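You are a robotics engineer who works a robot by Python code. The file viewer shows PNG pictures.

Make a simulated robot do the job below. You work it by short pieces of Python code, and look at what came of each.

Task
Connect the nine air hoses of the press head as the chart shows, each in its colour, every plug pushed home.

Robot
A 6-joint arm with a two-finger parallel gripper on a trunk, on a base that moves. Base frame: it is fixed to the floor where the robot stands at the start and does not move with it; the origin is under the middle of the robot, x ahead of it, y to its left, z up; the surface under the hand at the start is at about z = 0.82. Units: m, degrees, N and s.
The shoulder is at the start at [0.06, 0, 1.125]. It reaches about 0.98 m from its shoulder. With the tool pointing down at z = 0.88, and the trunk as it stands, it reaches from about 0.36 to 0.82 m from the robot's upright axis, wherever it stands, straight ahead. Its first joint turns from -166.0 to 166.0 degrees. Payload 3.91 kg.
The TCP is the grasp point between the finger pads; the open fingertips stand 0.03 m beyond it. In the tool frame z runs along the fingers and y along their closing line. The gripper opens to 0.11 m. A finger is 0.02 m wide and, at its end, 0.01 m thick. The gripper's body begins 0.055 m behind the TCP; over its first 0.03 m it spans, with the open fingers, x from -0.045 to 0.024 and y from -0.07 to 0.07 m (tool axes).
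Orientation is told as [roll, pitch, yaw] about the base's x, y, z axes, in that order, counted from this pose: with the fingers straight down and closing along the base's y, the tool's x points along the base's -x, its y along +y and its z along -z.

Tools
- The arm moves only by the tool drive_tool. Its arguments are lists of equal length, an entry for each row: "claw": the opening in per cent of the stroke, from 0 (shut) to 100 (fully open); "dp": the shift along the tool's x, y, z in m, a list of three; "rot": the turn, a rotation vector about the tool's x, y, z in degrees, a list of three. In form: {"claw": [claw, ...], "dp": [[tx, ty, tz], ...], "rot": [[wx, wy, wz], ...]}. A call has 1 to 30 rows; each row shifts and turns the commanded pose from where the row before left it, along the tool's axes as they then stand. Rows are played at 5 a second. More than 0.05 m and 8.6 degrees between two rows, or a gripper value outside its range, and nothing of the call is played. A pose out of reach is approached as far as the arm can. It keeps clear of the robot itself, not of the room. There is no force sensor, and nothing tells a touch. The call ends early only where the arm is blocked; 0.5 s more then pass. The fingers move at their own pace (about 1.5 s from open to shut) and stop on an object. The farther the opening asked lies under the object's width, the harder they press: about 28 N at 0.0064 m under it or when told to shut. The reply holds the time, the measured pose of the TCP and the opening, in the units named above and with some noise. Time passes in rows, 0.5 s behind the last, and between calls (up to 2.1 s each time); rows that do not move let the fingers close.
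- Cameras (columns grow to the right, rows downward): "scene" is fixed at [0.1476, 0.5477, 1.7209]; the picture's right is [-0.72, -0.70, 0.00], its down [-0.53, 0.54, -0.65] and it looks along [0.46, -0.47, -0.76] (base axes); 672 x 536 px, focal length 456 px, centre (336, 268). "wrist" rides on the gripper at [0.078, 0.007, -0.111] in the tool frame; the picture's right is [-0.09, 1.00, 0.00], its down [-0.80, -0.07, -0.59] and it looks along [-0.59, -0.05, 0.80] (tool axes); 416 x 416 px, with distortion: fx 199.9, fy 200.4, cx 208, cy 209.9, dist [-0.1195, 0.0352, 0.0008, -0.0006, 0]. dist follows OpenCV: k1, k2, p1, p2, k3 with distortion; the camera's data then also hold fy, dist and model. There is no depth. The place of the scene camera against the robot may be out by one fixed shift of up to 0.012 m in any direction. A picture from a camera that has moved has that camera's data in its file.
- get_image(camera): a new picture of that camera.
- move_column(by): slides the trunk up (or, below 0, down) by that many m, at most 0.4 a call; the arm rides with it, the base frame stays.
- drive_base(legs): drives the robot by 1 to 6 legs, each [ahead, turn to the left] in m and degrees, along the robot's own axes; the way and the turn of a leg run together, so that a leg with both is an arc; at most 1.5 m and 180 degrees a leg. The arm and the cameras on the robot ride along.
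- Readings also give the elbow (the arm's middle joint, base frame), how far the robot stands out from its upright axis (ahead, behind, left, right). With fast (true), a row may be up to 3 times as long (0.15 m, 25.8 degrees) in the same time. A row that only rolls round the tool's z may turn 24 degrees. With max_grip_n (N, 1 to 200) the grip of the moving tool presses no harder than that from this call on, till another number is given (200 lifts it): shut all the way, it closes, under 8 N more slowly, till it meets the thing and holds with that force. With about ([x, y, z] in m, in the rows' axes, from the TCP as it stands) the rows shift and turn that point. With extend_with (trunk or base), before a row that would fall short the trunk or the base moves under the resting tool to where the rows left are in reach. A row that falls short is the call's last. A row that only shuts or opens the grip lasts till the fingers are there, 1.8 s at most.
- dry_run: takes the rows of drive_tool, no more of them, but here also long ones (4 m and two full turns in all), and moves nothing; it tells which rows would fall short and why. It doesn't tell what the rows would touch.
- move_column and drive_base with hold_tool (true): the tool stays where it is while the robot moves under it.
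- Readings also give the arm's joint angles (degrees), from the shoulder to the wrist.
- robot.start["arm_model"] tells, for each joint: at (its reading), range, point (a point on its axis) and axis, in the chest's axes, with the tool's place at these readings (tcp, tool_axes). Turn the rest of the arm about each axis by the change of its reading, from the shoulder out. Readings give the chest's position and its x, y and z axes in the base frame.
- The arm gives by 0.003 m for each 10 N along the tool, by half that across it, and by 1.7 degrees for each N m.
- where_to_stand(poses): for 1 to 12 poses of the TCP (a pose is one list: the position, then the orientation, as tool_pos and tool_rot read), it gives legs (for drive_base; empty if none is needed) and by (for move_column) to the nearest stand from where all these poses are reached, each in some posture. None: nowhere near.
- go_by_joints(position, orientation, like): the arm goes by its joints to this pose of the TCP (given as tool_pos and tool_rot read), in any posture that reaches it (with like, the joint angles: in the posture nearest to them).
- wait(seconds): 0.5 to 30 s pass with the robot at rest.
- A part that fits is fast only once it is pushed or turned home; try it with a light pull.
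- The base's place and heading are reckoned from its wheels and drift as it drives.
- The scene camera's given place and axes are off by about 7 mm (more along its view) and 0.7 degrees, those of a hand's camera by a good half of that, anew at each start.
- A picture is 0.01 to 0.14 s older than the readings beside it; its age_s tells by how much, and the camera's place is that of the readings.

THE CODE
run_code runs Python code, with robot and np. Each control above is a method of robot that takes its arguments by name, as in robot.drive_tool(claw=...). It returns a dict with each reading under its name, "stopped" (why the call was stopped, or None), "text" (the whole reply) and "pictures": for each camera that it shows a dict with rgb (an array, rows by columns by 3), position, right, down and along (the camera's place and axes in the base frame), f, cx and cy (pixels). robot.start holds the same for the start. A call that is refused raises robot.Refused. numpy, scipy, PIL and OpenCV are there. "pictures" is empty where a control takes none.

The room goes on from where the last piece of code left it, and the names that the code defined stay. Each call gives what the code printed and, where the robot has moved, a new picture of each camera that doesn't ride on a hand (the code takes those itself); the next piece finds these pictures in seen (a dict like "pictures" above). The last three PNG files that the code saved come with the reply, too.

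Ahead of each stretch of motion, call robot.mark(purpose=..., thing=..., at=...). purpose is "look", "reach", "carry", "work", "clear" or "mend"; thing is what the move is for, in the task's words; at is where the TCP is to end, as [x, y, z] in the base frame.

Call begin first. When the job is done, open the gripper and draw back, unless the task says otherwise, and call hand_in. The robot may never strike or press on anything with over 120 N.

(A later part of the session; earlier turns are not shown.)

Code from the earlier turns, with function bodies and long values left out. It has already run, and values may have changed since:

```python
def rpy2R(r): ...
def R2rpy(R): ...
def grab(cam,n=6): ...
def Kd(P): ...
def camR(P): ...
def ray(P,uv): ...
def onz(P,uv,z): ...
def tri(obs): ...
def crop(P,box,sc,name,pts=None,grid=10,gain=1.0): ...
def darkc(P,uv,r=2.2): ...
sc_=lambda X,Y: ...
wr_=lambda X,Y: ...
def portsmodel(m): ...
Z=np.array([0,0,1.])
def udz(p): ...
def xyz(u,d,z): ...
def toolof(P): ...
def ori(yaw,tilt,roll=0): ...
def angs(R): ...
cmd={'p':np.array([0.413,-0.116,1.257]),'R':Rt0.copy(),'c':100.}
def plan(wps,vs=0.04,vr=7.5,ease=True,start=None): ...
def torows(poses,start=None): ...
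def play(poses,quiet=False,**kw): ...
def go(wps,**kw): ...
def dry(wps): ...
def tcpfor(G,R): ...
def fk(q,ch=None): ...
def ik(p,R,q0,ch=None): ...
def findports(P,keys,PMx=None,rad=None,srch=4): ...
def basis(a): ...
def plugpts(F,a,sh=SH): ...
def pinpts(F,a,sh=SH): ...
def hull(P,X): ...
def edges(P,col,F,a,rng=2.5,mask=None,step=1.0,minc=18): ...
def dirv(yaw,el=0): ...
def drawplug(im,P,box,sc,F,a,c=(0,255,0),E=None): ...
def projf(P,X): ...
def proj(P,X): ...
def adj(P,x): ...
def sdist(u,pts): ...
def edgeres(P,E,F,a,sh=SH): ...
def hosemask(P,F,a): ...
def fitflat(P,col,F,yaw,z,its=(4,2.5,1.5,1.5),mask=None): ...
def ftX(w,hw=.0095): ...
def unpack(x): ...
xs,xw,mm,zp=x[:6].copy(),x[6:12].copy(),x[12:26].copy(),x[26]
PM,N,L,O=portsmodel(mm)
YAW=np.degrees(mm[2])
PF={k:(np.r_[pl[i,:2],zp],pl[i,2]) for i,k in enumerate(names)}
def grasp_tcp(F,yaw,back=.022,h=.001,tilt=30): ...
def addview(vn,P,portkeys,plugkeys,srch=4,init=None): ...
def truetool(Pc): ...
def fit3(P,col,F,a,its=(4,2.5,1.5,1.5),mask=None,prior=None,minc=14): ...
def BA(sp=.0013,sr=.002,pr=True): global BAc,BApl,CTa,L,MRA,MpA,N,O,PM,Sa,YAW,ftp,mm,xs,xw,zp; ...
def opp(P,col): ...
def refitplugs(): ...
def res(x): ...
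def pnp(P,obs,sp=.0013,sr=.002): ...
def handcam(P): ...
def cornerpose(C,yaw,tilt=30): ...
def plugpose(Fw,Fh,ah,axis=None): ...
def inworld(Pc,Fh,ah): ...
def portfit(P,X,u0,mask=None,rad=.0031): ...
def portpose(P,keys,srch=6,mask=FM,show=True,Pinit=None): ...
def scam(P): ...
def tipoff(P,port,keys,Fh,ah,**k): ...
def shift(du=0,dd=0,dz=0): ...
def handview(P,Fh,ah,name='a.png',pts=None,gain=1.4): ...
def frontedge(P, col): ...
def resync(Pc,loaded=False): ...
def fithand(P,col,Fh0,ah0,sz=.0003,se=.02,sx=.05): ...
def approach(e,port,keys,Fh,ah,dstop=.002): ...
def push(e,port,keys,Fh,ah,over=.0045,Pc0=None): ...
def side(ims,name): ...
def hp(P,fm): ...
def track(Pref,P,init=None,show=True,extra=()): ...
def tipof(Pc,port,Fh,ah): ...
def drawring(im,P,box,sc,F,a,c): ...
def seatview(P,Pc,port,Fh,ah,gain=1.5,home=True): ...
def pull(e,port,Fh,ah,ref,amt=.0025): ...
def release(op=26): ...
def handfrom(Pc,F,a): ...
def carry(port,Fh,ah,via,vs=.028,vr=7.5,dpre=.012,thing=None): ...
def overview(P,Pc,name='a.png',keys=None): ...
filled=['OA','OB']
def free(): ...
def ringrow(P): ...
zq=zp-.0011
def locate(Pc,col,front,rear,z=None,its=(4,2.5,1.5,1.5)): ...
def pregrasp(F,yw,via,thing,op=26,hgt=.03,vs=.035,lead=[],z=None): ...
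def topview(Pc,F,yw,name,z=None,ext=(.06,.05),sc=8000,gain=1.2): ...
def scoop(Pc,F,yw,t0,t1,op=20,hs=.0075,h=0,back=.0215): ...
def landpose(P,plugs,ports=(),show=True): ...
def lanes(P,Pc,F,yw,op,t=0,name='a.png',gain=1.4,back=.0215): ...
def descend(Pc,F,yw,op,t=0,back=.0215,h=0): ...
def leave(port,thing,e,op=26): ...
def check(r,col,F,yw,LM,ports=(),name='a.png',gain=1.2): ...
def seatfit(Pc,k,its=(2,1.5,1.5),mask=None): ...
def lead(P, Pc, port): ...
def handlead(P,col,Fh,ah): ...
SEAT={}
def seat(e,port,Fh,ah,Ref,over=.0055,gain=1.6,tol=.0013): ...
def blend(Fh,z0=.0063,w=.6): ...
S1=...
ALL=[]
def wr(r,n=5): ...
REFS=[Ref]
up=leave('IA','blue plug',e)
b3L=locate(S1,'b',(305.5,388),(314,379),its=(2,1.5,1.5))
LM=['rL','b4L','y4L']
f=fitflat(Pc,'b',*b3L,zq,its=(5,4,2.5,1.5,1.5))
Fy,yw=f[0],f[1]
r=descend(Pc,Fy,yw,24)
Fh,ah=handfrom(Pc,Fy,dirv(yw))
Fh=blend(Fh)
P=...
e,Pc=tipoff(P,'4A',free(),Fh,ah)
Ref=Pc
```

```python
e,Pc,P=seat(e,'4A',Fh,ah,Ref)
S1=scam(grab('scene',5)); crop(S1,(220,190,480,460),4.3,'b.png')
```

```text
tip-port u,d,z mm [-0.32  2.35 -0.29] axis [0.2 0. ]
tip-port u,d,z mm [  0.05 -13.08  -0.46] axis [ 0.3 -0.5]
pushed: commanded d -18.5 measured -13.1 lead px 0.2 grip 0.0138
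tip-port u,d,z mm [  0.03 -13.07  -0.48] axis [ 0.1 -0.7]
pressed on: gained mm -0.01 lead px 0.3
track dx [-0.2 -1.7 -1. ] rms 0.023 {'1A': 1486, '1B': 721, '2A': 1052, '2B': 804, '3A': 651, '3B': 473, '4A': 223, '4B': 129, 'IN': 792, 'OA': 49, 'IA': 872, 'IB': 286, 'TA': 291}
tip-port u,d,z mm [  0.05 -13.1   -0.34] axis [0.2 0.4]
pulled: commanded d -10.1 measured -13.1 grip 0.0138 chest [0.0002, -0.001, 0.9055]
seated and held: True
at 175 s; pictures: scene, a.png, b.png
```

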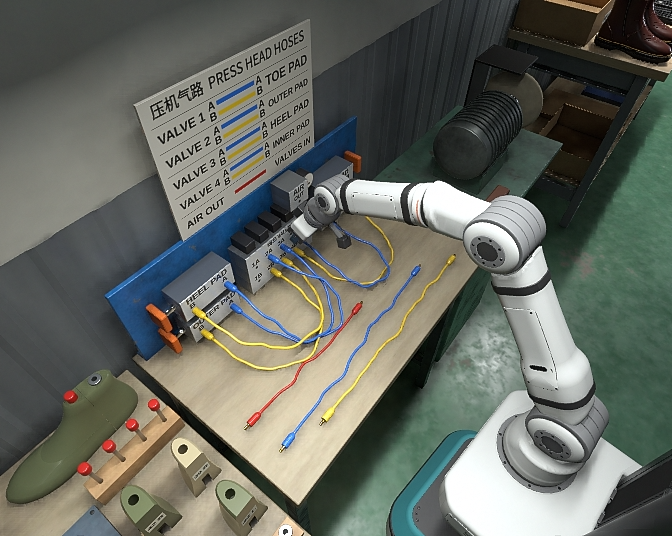

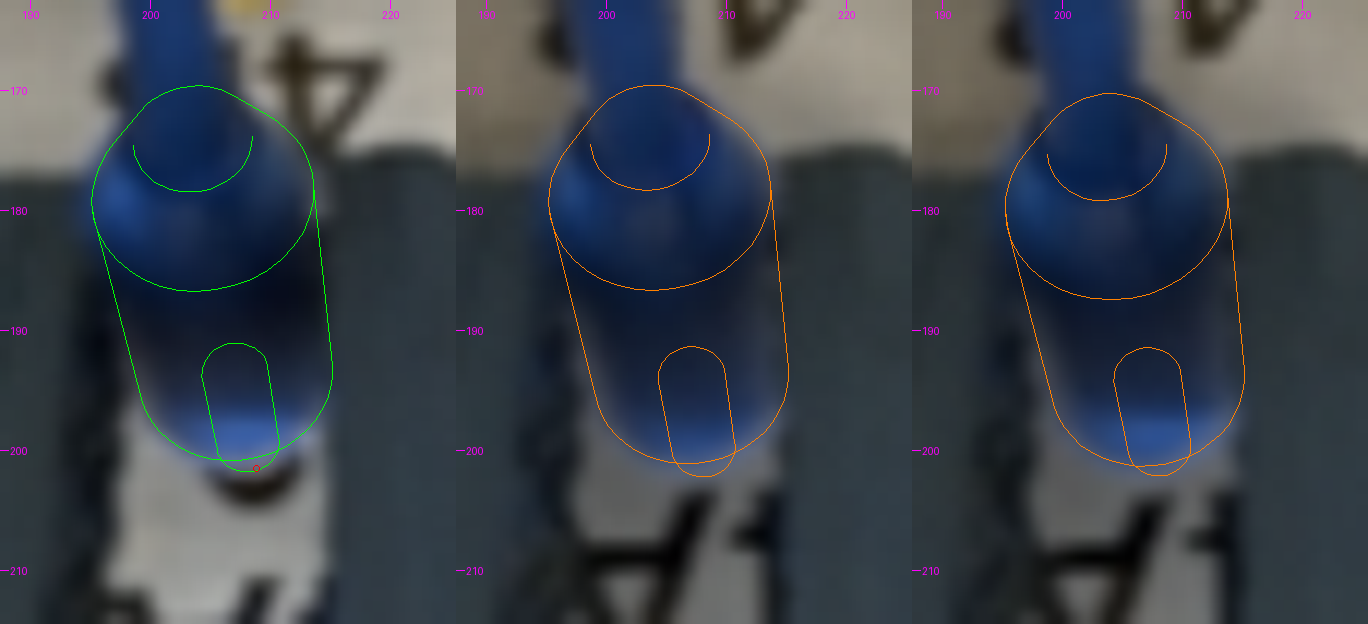

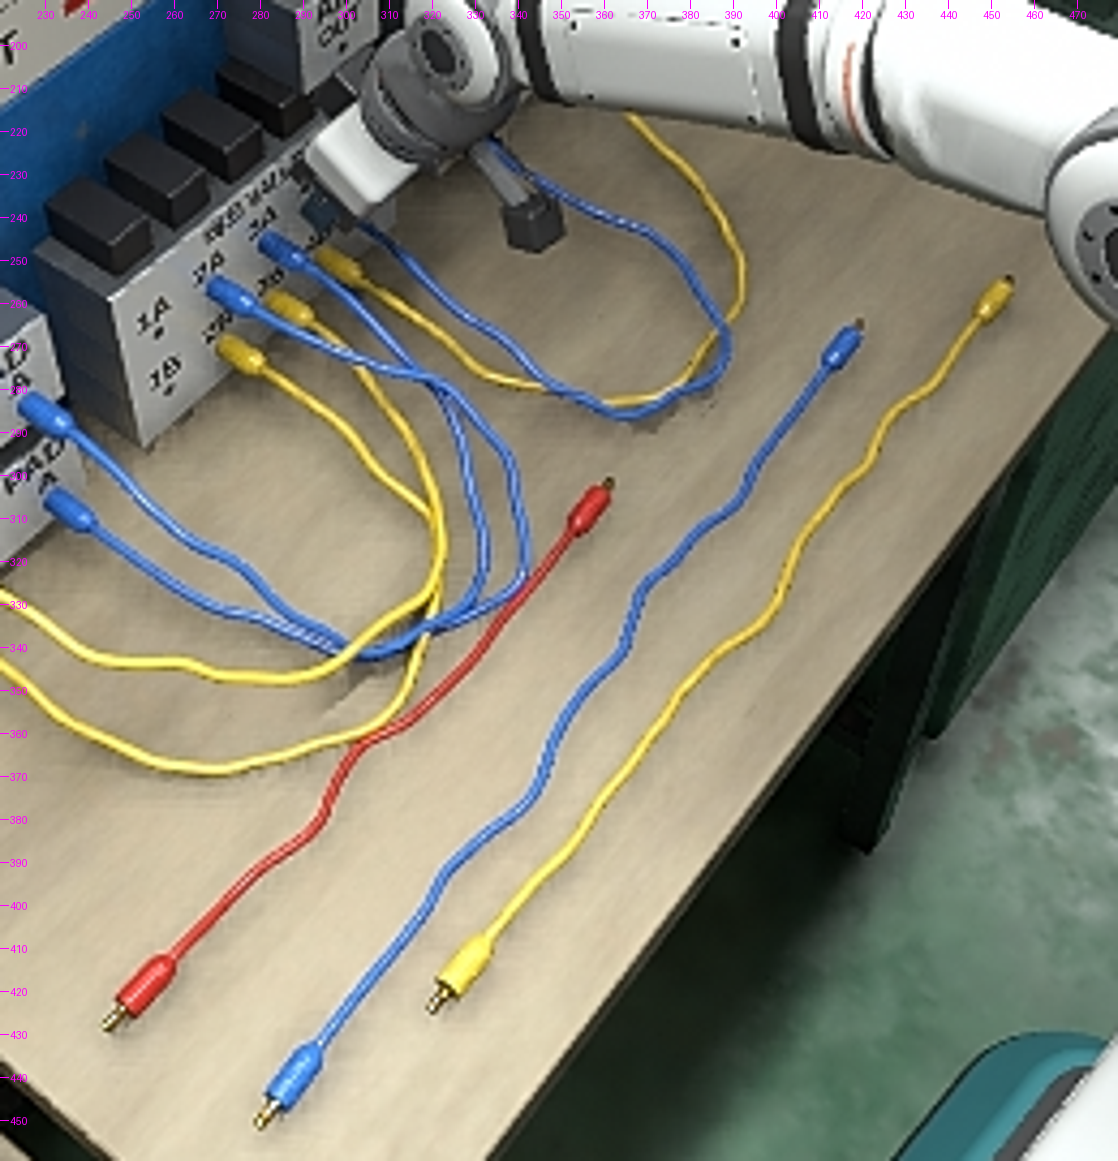

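```python
filled.append('4A'); up=leave('4A','blue plug',e)
y4L=(np.r_[PF['y4L'][0][:2],zq],mm[2]+np.pi/2)
P=pregrasp(*y4L,[(.0,.12,.96,18),(.13,.265,.94,62),(.215,.33,.875,88)],"left plug of the last yellow hose",op=24,hgt=.025,lead=[(up,cmd['R'],26)],vs=.04)
LM=['rL','b4L']; Pc=landpose(P,LM+['y4L'])
f=fitflat(Pc,'y',*y4L,zq,its=(5,4,2.5,1.5,1.5)); print(udz(f[0]),np.degrees(f[1])-YAW,f[3]); Fy,yw=f[0],f[1]
lanes(P,Pc,Fy,yw,24,name='b.png',gain=1.1)
if f[3]<.7 and np.linalg.norm(Fy-y4L[0])<.005:
    r=descend(Pc,Fy,yw,24,back=.0228)
    P=wr(r); Pc=landpose(P,LM); Fh,ah=handfrom(Pc,Fy,dirv(yw)); print('lead',handlead(P,'y',Fh,ah))
    seatview(P,None,None,Fh,ah,1.3,home=False).save('a.png')
```

```text
t 178.8 pos [0.4091, 0.2618, 0.8733] err mm [-0.3 -0.4 -0.9] rot err [0.04 0.4  0.  ] grip 0.0262 J [-23.8, 10.8, 0.0, 125.4, 44.6, 43.5, -105.9] chest [-0.0003, -0.0012, 0.9055]
pnp dx [ 0.4 -0.6 -0.8] {'rL': [-0.16, -0.17], 'b4L': [-0.24, -0.11], 'y4L': [0.23, -0.15]}
[0.2575 0.3346 0.8252] 90.24632014358394 0.46997144348302944
t 180.2 pos [0.4105, 0.2614, 0.8511] err mm [ 0.7 -1.1  1.9] rot err [0.19 0.4  0.  ] grip 0.0135 J [-23.7, 13.3, 0.0, 126.7, 47.6, 41.0, -110.4] chest [-0.0014, 0.0011, 0.9068]
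pnp dx [ 1.3 -0.6 -0.3] {'rL': [-0.55, -0.21]}
true-cmd [ 0.2 -1.4  0.7] in hand [24.1 -0.   6.1] [-0.1 -0.4]
lead -0.8
at 180 s; pictures: scene, b.png, a.png
```

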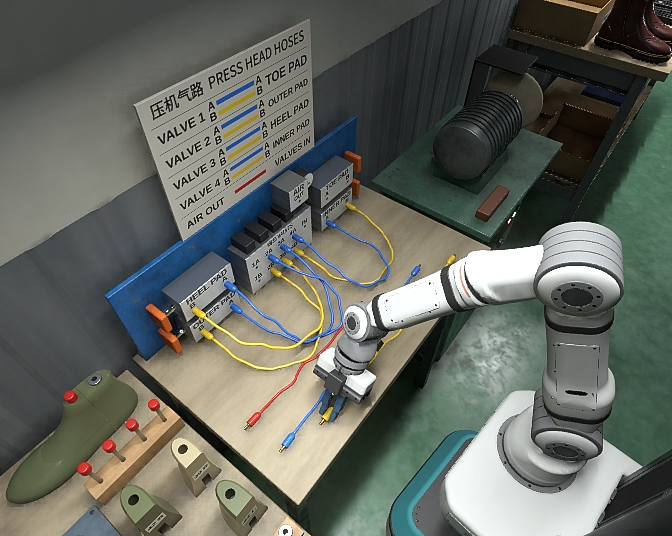

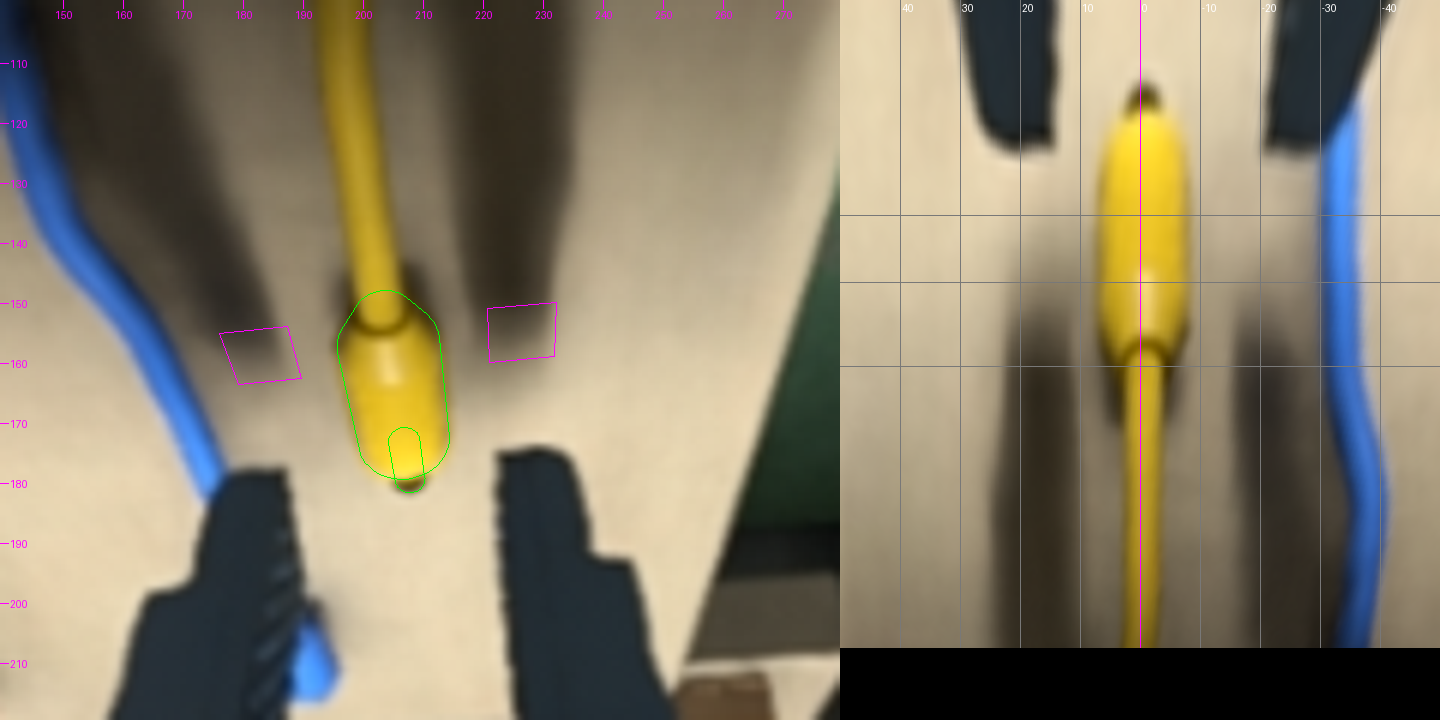

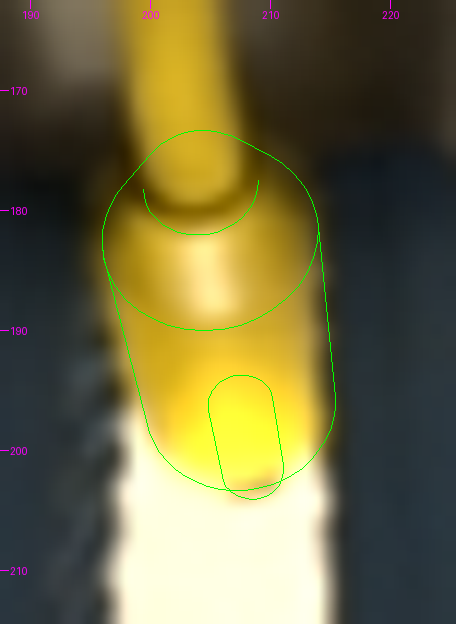

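```python
import inspect
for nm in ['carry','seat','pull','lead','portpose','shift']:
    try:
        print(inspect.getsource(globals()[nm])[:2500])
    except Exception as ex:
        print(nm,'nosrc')
S1=scam(grab('scene',5))
crop(S1,(0,0,672,536),1.8,'s.png')
Pw=grab('wrist',3)
crop(Pw,(0,0,416,416),2.4,'w.png')
```

```text
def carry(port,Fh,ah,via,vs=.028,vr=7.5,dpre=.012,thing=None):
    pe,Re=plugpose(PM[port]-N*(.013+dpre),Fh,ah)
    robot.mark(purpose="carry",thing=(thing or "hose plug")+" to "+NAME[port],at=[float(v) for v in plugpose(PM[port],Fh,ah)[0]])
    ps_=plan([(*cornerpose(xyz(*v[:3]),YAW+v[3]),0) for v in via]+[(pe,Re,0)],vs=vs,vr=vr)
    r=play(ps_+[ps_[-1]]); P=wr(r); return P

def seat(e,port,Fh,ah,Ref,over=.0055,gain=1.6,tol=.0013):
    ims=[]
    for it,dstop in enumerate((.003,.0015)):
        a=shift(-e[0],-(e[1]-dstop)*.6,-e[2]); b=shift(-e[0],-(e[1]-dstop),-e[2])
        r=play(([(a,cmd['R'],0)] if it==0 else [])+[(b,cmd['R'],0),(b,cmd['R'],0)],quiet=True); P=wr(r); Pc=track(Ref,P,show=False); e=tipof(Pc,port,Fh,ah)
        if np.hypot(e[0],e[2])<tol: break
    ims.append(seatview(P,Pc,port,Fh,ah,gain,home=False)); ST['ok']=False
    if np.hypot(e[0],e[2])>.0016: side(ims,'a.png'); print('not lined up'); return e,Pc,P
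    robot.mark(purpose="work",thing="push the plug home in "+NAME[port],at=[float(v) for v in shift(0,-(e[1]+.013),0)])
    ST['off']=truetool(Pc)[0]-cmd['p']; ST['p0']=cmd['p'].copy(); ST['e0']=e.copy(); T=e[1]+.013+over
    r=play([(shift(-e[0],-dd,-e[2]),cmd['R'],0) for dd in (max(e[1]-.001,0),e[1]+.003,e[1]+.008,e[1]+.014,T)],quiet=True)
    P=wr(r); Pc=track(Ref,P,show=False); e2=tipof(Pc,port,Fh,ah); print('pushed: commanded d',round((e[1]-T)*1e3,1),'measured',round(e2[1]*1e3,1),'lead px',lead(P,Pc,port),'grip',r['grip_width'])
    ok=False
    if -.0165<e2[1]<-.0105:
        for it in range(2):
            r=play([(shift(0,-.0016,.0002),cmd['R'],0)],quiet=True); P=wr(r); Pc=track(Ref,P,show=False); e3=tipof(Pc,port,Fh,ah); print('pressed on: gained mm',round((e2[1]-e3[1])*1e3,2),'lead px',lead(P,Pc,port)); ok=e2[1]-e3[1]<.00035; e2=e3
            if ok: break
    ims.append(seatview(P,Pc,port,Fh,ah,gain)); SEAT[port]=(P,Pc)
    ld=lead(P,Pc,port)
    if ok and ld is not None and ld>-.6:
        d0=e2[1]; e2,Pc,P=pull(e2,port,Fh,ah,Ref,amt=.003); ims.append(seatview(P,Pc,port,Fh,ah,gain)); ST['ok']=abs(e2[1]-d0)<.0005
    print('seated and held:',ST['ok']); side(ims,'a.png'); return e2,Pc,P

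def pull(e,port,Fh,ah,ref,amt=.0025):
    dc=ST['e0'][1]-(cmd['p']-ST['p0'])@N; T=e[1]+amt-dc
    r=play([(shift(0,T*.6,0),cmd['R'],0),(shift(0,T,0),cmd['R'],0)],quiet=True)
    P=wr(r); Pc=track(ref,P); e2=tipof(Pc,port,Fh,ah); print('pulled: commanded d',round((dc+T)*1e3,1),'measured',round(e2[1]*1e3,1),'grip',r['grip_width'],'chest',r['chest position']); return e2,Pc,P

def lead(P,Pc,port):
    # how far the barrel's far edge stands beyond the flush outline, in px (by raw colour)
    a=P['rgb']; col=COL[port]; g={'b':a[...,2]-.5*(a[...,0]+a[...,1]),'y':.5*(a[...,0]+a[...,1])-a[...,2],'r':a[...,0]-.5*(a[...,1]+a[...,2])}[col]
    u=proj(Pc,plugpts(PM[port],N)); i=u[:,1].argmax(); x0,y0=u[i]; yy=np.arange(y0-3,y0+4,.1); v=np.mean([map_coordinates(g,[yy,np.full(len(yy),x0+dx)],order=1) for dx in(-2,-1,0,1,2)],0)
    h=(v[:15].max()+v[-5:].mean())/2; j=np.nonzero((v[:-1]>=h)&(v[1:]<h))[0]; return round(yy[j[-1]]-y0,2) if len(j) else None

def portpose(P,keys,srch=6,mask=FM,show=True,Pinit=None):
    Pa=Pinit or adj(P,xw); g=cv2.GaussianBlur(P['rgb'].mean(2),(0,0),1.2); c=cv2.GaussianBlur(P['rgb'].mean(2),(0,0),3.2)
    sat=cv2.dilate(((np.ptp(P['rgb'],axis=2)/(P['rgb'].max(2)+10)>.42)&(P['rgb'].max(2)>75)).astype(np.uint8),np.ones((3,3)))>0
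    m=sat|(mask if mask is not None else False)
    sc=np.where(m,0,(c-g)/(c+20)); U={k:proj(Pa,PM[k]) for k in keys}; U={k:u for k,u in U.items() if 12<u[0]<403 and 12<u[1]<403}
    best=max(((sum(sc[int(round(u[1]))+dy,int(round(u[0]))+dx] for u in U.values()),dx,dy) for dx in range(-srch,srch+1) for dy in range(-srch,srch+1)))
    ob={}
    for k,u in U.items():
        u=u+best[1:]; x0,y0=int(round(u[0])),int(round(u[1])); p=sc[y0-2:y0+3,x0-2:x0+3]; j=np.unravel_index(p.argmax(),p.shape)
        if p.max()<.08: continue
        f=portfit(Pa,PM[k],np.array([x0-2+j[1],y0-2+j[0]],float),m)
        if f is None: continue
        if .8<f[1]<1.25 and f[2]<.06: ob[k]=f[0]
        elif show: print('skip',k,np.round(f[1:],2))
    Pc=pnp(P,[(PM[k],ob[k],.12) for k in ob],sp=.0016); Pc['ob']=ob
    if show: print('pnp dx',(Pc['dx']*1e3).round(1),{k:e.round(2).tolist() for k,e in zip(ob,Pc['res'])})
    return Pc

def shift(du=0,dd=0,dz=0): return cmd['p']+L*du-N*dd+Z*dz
at 180 s; pictures: s.png, w.png
```

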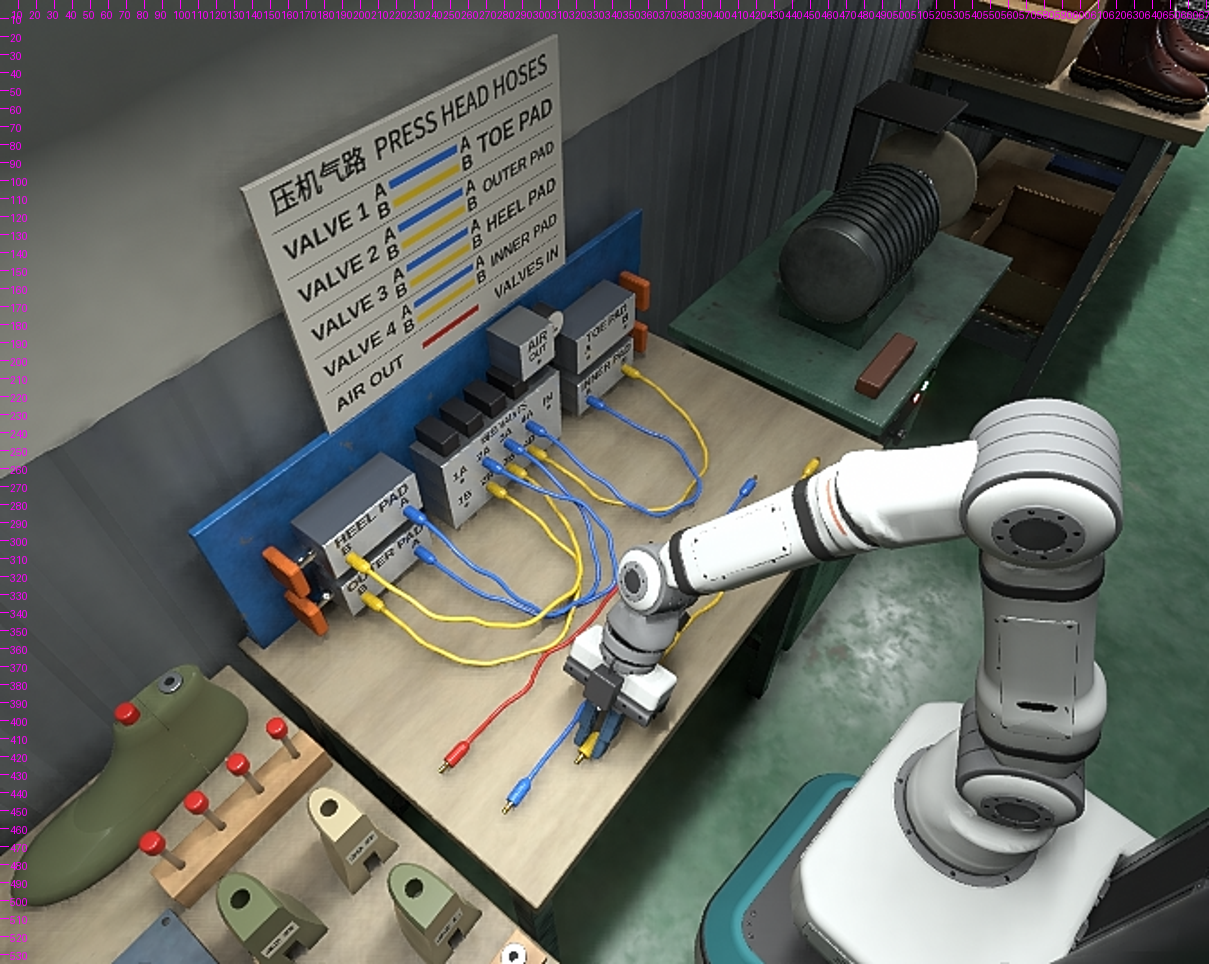

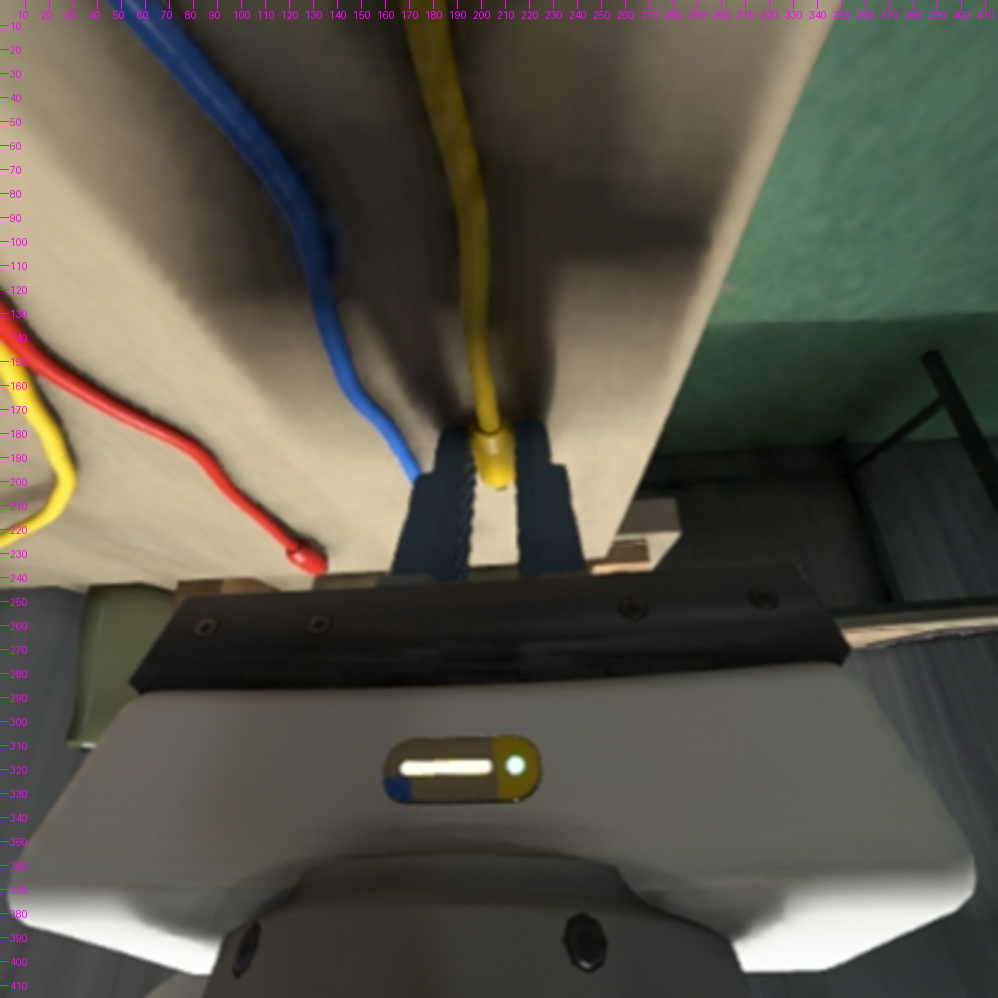

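```python
cmd['p']=truetool(Pc)[0]-Z*.001
Fh=Fh-np.array([.0006,0,0])
P=carry('1B',Fh,ah,[(.22,.325,.87,80),(.15,.23,.945,40),(.092,.11,.93,3),(.089,.06,.873,0)],thing="yellow hose plug",vs=.033)
e,Pc=tipoff(P,'1B',free(),Fh,ah); Ref=Pc
overview(P,Pc)
print(handlead(P,'y',Fh,ah))
```

```text
t 184.3 pos [0.7023, 0.1536, 0.8814] err mm [-1.2 -1.3  1.1] rot err [0.14 0.   0.35] grip 0.0134 J [-14.7, 29.6, 0.0, 94.4, -8.6, 26.1, 14.7] chest [-0.001, 0.0012, 0.9068]
pnp dx [-1.6  0.5 -0.9] {'1B': [-0.0, -0.05], 'IN': [0.01, 0.04]}
tip-port u,d,z mm [ 0.56 13.75  1.45] axis [ 0.1 -0.1]
-0.6
at 184 s; pictures: scene, a.png
```

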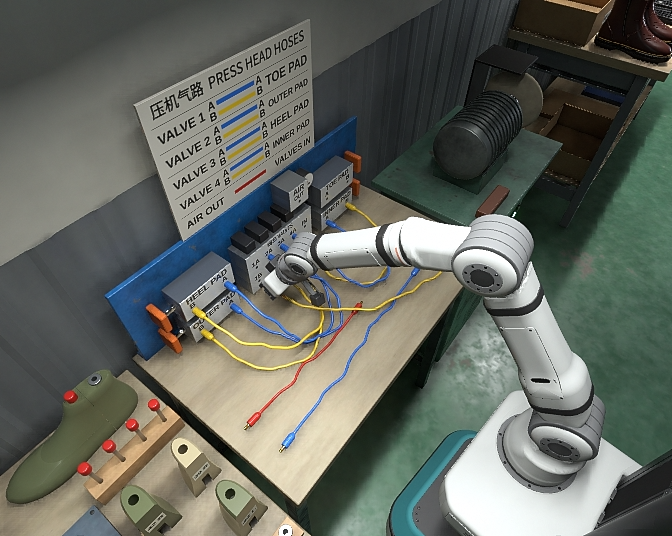

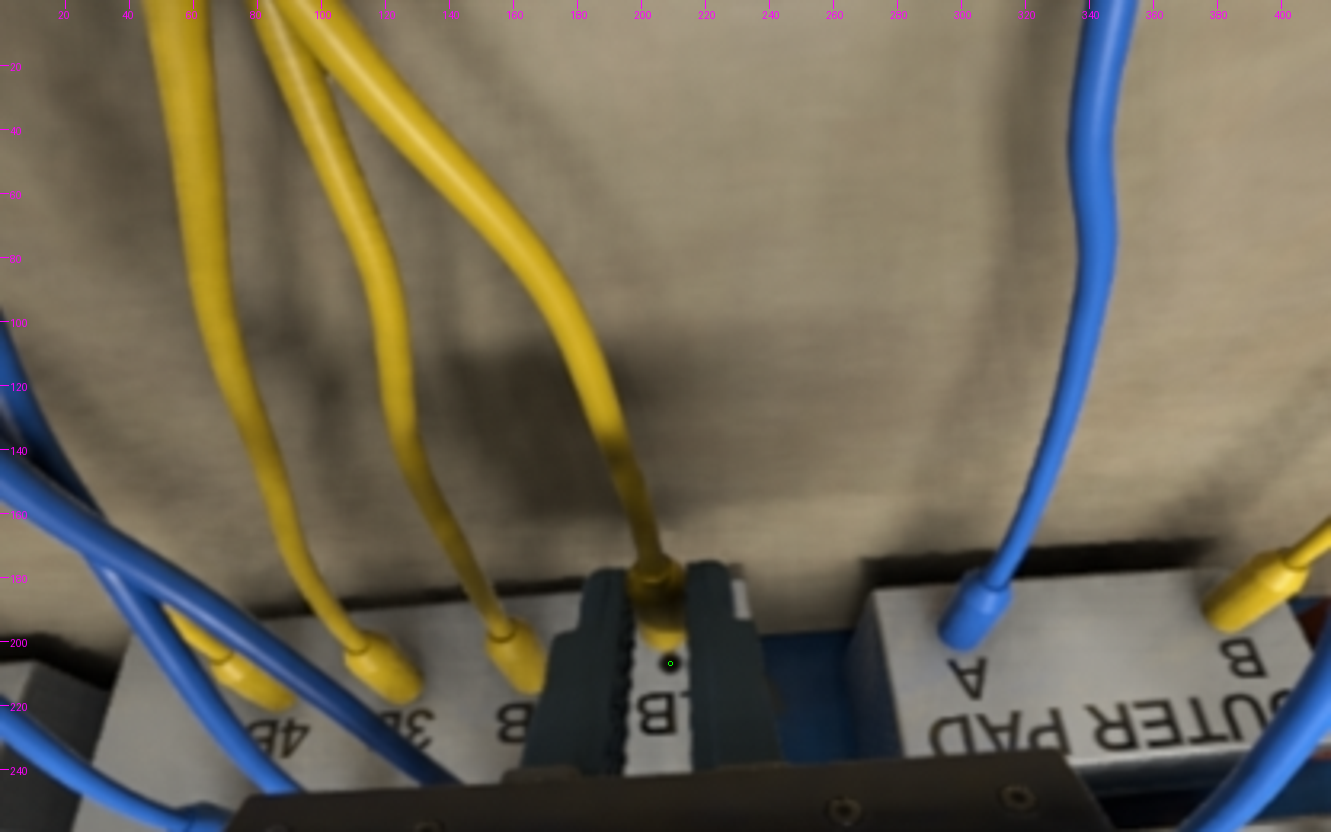

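```python
print(Pc['ob'])
crop(P,(0,140,416,330),3.0,'b.png',grid=20,pts=proj(Pc,np.array([PM[k] for k in PM])))
print(REFS.keys() if isinstance(REFS,dict) else len(REFS), SEAT.keys())
for k in ['2B','3B','4B','OA']:
    try:
        Q=track(SEAT[k][1],P,init=Pc['dx']); tipof(Q,'1B',Fh,ah); print(k, proj(Q,PM['1B']))
    except Exception as ex: print(k,ex)
for k in ['2B','3B','4B','OA','OB']: print(k,lead(P,Pc,k))
```

```text
{'1B': array([209.0752, 206.8306]), 'IN': array([ 41.2994, 264.0411])}
2 dict_keys(['IB', 'IA', '4A'])
2B '2B'
3B '3B'
4B '4B'
OA 'OA'
2B -0.4
3B -0.3
4B -0.7
OA -0.2
OB -0.3
at 184 s; pictures: b.png
```

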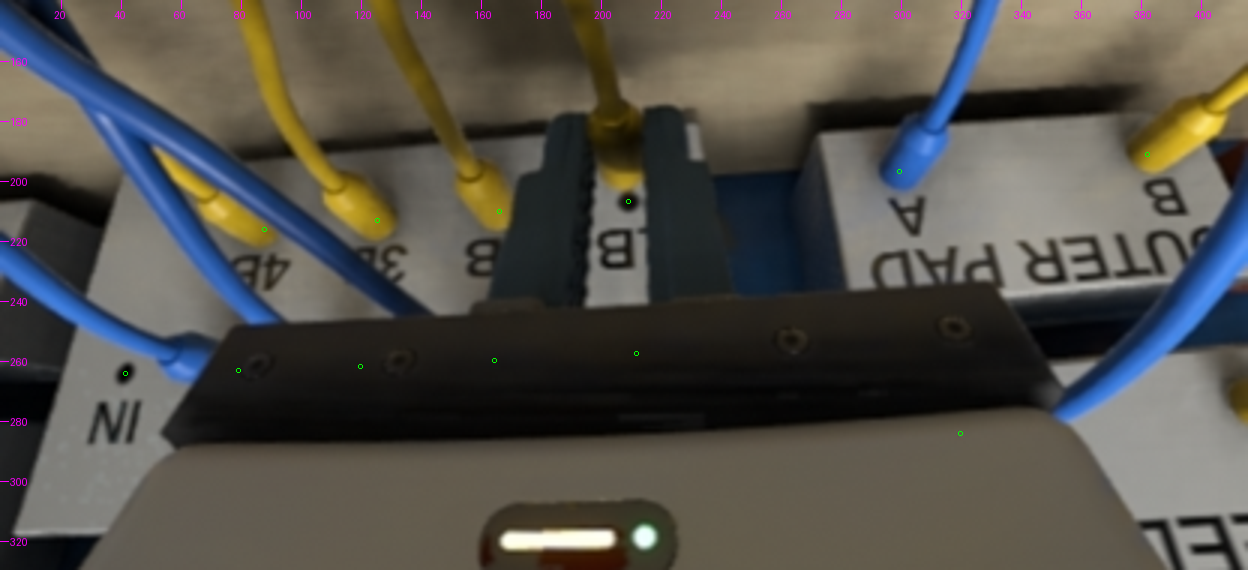

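```python
e,Pc,P=seat(e,'1B',Fh,ah,Ref)
```

```text
tip-port u,d,z mm [-0.08  3.81 -0.22] axis [ 0.1 -0.1]
tip-port u,d,z mm [  0.21 -13.71  -0.85] axis [ 0.3 -0.9]
pushed: commanded d -18.5 measured -13.7 lead px -0.5 grip 0.0134
tip-port u,d,z mm [  0.21 -14.1   -0.86] axis [ 0.3 -0.9]
pressed on: gained mm 0.39 lead px -0.3
tip-port u,d,z mm [  0.22 -14.22  -0.88] axis [ 0.2 -1.3]
pressed on: gained mm 0.13 lead px -0.3
track dx [ 0.2 -0.5 -1.1] rms 0.026 {'1B': 201, '2B': 325, '3B': 292, '4B': 194, 'IN': 378, 'OA': 1008, 'OB': 425}
tip-port u,d,z mm [  0.25 -14.32  -0.19] axis [0.  0.3]
pulled: commanded d -11.2 measured -14.3 grip 0.0134 chest [0.0002, -0.0004, 0.9071]
seated and held: True
at 188 s; pictures: scene, a.png
```

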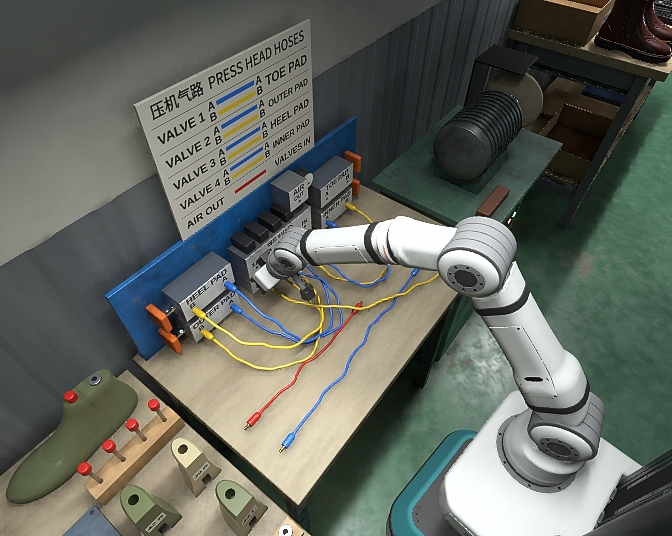

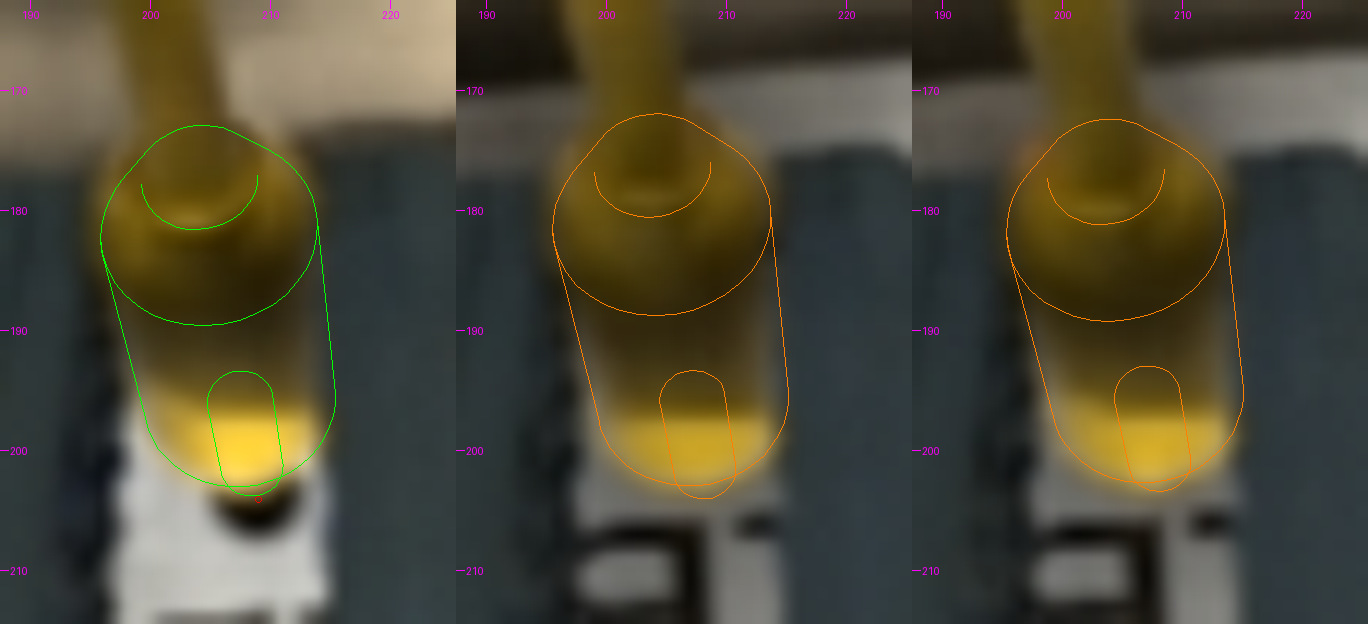

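```python
filled.append('1B')
S1=scam(grab('scene',5))
crop(S1,(270,180,490,360),5,'s.png',grid=20)
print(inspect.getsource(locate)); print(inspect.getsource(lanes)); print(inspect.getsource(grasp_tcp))
print({k:(udz(v[0]).round(3),round(v[1],1)) for k,v in PF.items()})
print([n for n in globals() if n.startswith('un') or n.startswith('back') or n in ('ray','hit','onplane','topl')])
```

```text
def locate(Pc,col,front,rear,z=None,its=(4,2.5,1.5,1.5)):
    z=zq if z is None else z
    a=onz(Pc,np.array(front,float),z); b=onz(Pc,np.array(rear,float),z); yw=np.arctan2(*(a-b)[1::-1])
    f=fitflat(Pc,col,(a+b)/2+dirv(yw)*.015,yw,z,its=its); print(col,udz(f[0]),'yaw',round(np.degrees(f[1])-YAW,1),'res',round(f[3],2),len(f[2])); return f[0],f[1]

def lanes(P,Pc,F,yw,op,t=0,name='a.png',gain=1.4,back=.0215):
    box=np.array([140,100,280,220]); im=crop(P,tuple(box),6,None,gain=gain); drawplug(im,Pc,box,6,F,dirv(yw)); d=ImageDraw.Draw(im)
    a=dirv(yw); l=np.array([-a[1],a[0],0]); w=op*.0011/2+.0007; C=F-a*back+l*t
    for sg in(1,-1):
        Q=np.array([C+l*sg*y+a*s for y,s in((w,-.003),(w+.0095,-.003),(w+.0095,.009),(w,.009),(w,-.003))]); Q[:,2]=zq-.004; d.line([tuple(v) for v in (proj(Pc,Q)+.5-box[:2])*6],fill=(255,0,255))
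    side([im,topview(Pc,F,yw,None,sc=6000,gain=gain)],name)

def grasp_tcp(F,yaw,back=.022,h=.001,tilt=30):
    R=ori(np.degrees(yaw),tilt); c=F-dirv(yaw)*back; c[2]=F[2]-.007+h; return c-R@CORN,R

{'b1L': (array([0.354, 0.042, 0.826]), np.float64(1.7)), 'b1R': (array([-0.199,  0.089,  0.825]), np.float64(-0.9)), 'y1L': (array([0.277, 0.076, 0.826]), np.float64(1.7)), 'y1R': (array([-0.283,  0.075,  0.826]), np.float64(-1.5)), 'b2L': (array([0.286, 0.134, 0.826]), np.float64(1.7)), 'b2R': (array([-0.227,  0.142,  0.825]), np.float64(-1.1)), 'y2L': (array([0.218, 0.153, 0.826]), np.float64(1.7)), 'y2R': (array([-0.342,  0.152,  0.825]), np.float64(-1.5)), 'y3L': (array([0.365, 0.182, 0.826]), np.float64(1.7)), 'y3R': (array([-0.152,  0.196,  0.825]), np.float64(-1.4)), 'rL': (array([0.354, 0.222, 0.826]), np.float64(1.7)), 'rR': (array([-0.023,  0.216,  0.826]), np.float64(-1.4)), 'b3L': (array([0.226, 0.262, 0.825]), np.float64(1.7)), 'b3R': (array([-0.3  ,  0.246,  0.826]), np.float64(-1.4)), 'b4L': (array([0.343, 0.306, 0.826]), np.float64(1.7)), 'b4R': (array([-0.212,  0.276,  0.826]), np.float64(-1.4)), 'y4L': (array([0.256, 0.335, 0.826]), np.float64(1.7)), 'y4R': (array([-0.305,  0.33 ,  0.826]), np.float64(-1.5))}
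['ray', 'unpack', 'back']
at 188 s; pictures: s.png
```

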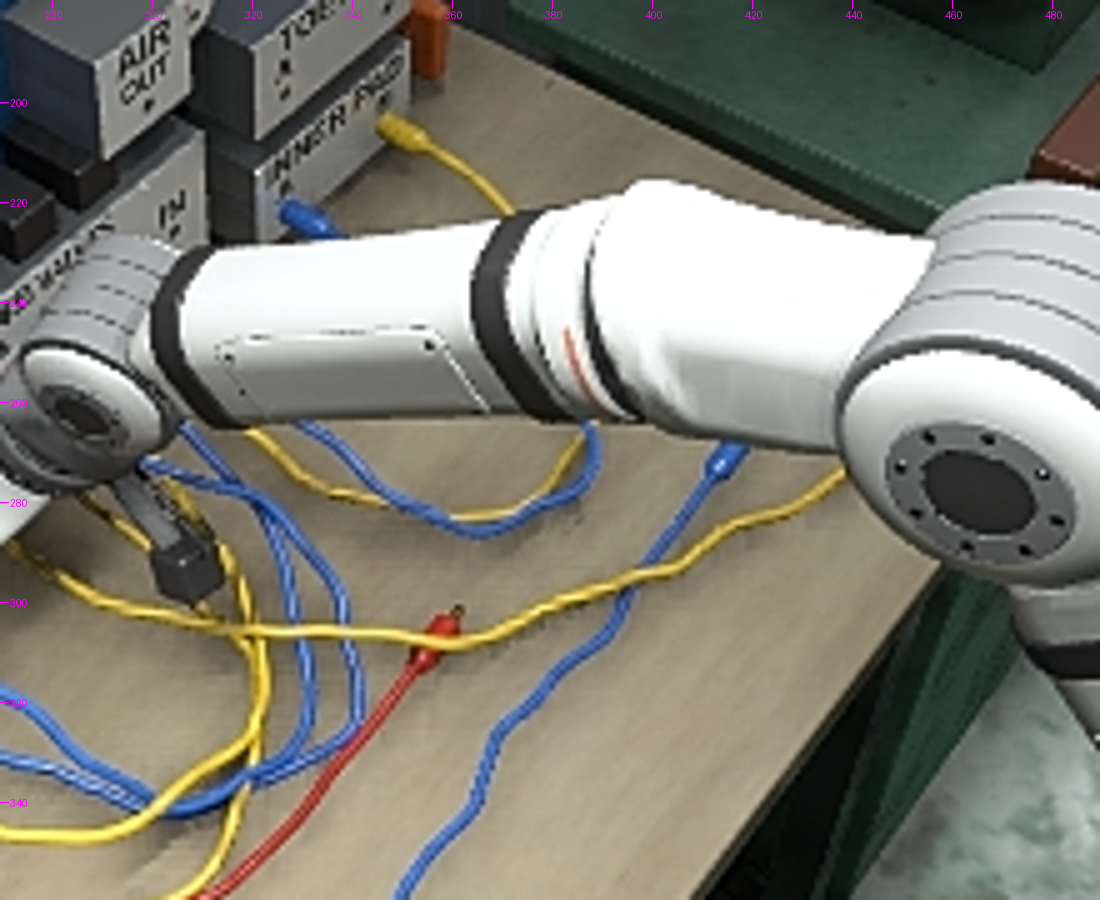

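```python
for px in [(398,293),(412,285),(425,281),(437,274)]:
    print(udz(onz(S1,np.array(px,float),.821)).round(3))
print(proj(S1,PF['y4R'][0]))
g,R=grasp_tcp(xyz(-.285,.335,zq),np.radians(YAW-100),back=.0215,h=0)
print(g)
print(len(ALL))
for i,Q in enumerate(ALL[-8:]): print(i,udz(Q['position']).round(3),proj(Q,PF['y4R'][0]).round(0))
```

```text
[-0.113  0.279  0.821]
[-0.156  0.293  0.821]
[-0.188  0.313  0.821]
[-0.227  0.325  0.821]
[453.0983 255.9071]
[ 0.4696 -0.2197  0.8492]
16
0 [0.105 0.341 0.931] [234. 354.]
1 [0.104 0.342 0.906] [232. 339.]
2 [0.094 0.179 0.939] [41199. 13338.]
3 [0.093 0.169 0.936] [22438.  7428.]
4 [0.094 0.151 0.939] [10718.  3894.]
5 [0.095 0.151 0.939] [10662.  3880.]
6 [0.094 0.15  0.939] [11418.  4171.]
7 [0.095 0.153 0.937] [10266.  3580.]
at 188 s; pictures: none, as the robot has not moved
```

```python
X=(xyz(-.278,.336,zq),np.radians(YAW-100))
g,R=grasp_tcp(*X,back=.0215,h=0)
dry([(*cornerpose(xyz(.085,.085,.95),YAW-3),26),(*cornerpose(xyz(-.07,.22,.97),YAW-50),26),(g+Z*.04,R,26),(g,R,26)])
```

```text
every row is in reach
at 188 s; pictures: scene
```

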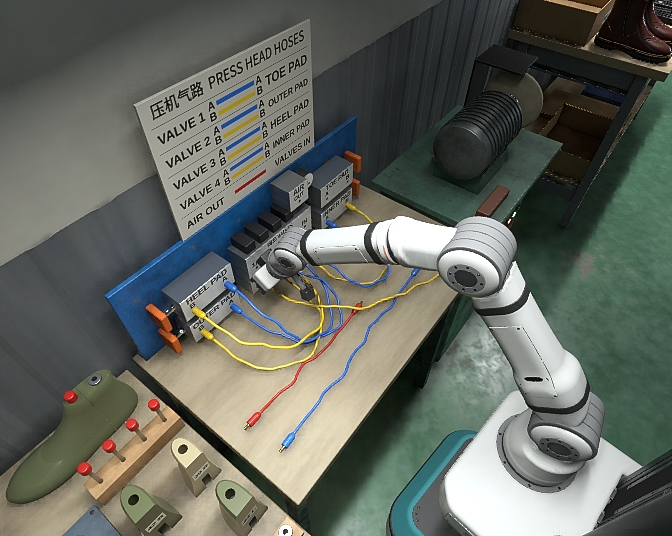

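```python
up=leave('1B','yellow plug',e)
P=pregrasp(*X,[(.088,.085,.94,-2),(-.06,.21,.96,-52)],"free plug of the last yellow hose",op=26,hgt=.04,lead=[(up,cmd['R'],26)],vs=.04)
crop(P,(0,0,416,416),2.6,'w.png',grid=20)
```

```text
t 192.6 pos [0.4715, -0.2132, 0.8853] err mm [ 3.7 -0.3 -3.9] rot err [-0.07 -0.7   0.17] grip 0.0284 J [15.1, 13.8, 0.0, 118.5, -39.8, 48.6, 105.6] chest [0.0019, -0.0007, 0.9064]
at 193 s; pictures: scene, w.png
```

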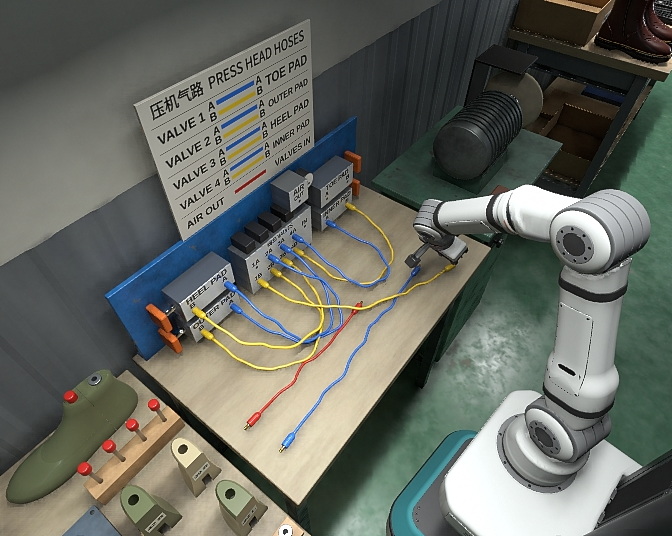

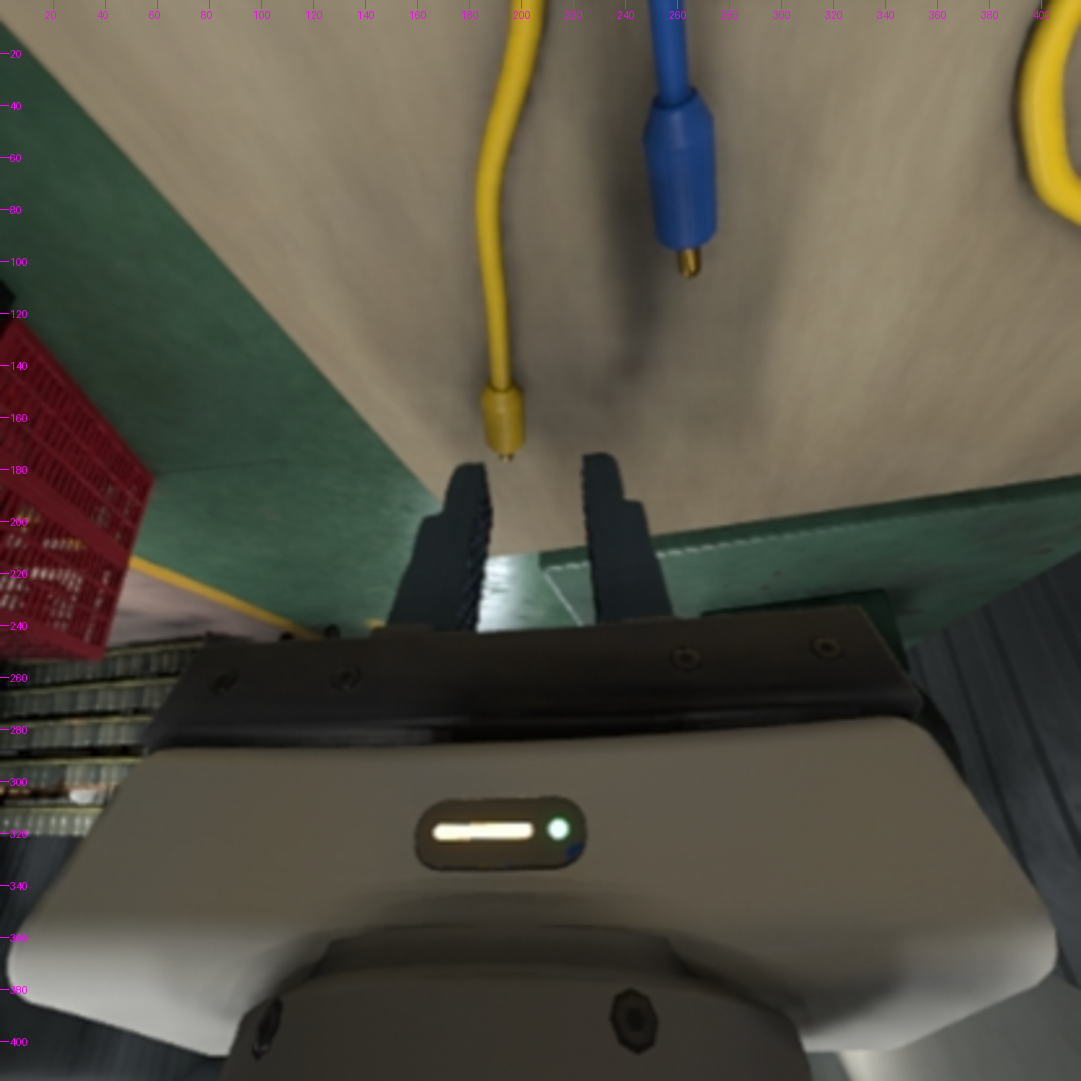

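```python
P=grab('wrist',4)
print(udz(P['position']))
Pc=landpose(P,['b4R'],())
F,yw=locate(Pc,'y',(193.5,172),(193,150))
F0,yw0=locate(adj(P,xw),'y',(193.5,172),(193,150))
lanes(P,Pc,F,yw,26)
print(udz(truetool(Pc)[0]),udz(cmd['p']))
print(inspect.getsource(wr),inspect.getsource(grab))
```

```text
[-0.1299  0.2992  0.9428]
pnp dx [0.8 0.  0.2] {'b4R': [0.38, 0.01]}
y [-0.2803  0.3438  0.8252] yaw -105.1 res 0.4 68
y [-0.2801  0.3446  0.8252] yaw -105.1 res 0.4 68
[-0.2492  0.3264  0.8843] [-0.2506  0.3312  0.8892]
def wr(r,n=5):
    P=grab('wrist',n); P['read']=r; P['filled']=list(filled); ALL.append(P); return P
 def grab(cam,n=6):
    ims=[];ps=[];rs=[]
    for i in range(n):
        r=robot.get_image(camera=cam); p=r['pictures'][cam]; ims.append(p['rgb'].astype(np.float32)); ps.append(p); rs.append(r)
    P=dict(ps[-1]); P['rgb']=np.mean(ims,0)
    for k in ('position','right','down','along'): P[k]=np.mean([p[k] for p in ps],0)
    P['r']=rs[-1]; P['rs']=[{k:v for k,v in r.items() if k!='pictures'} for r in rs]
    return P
at 193 s; pictures: a.png
```

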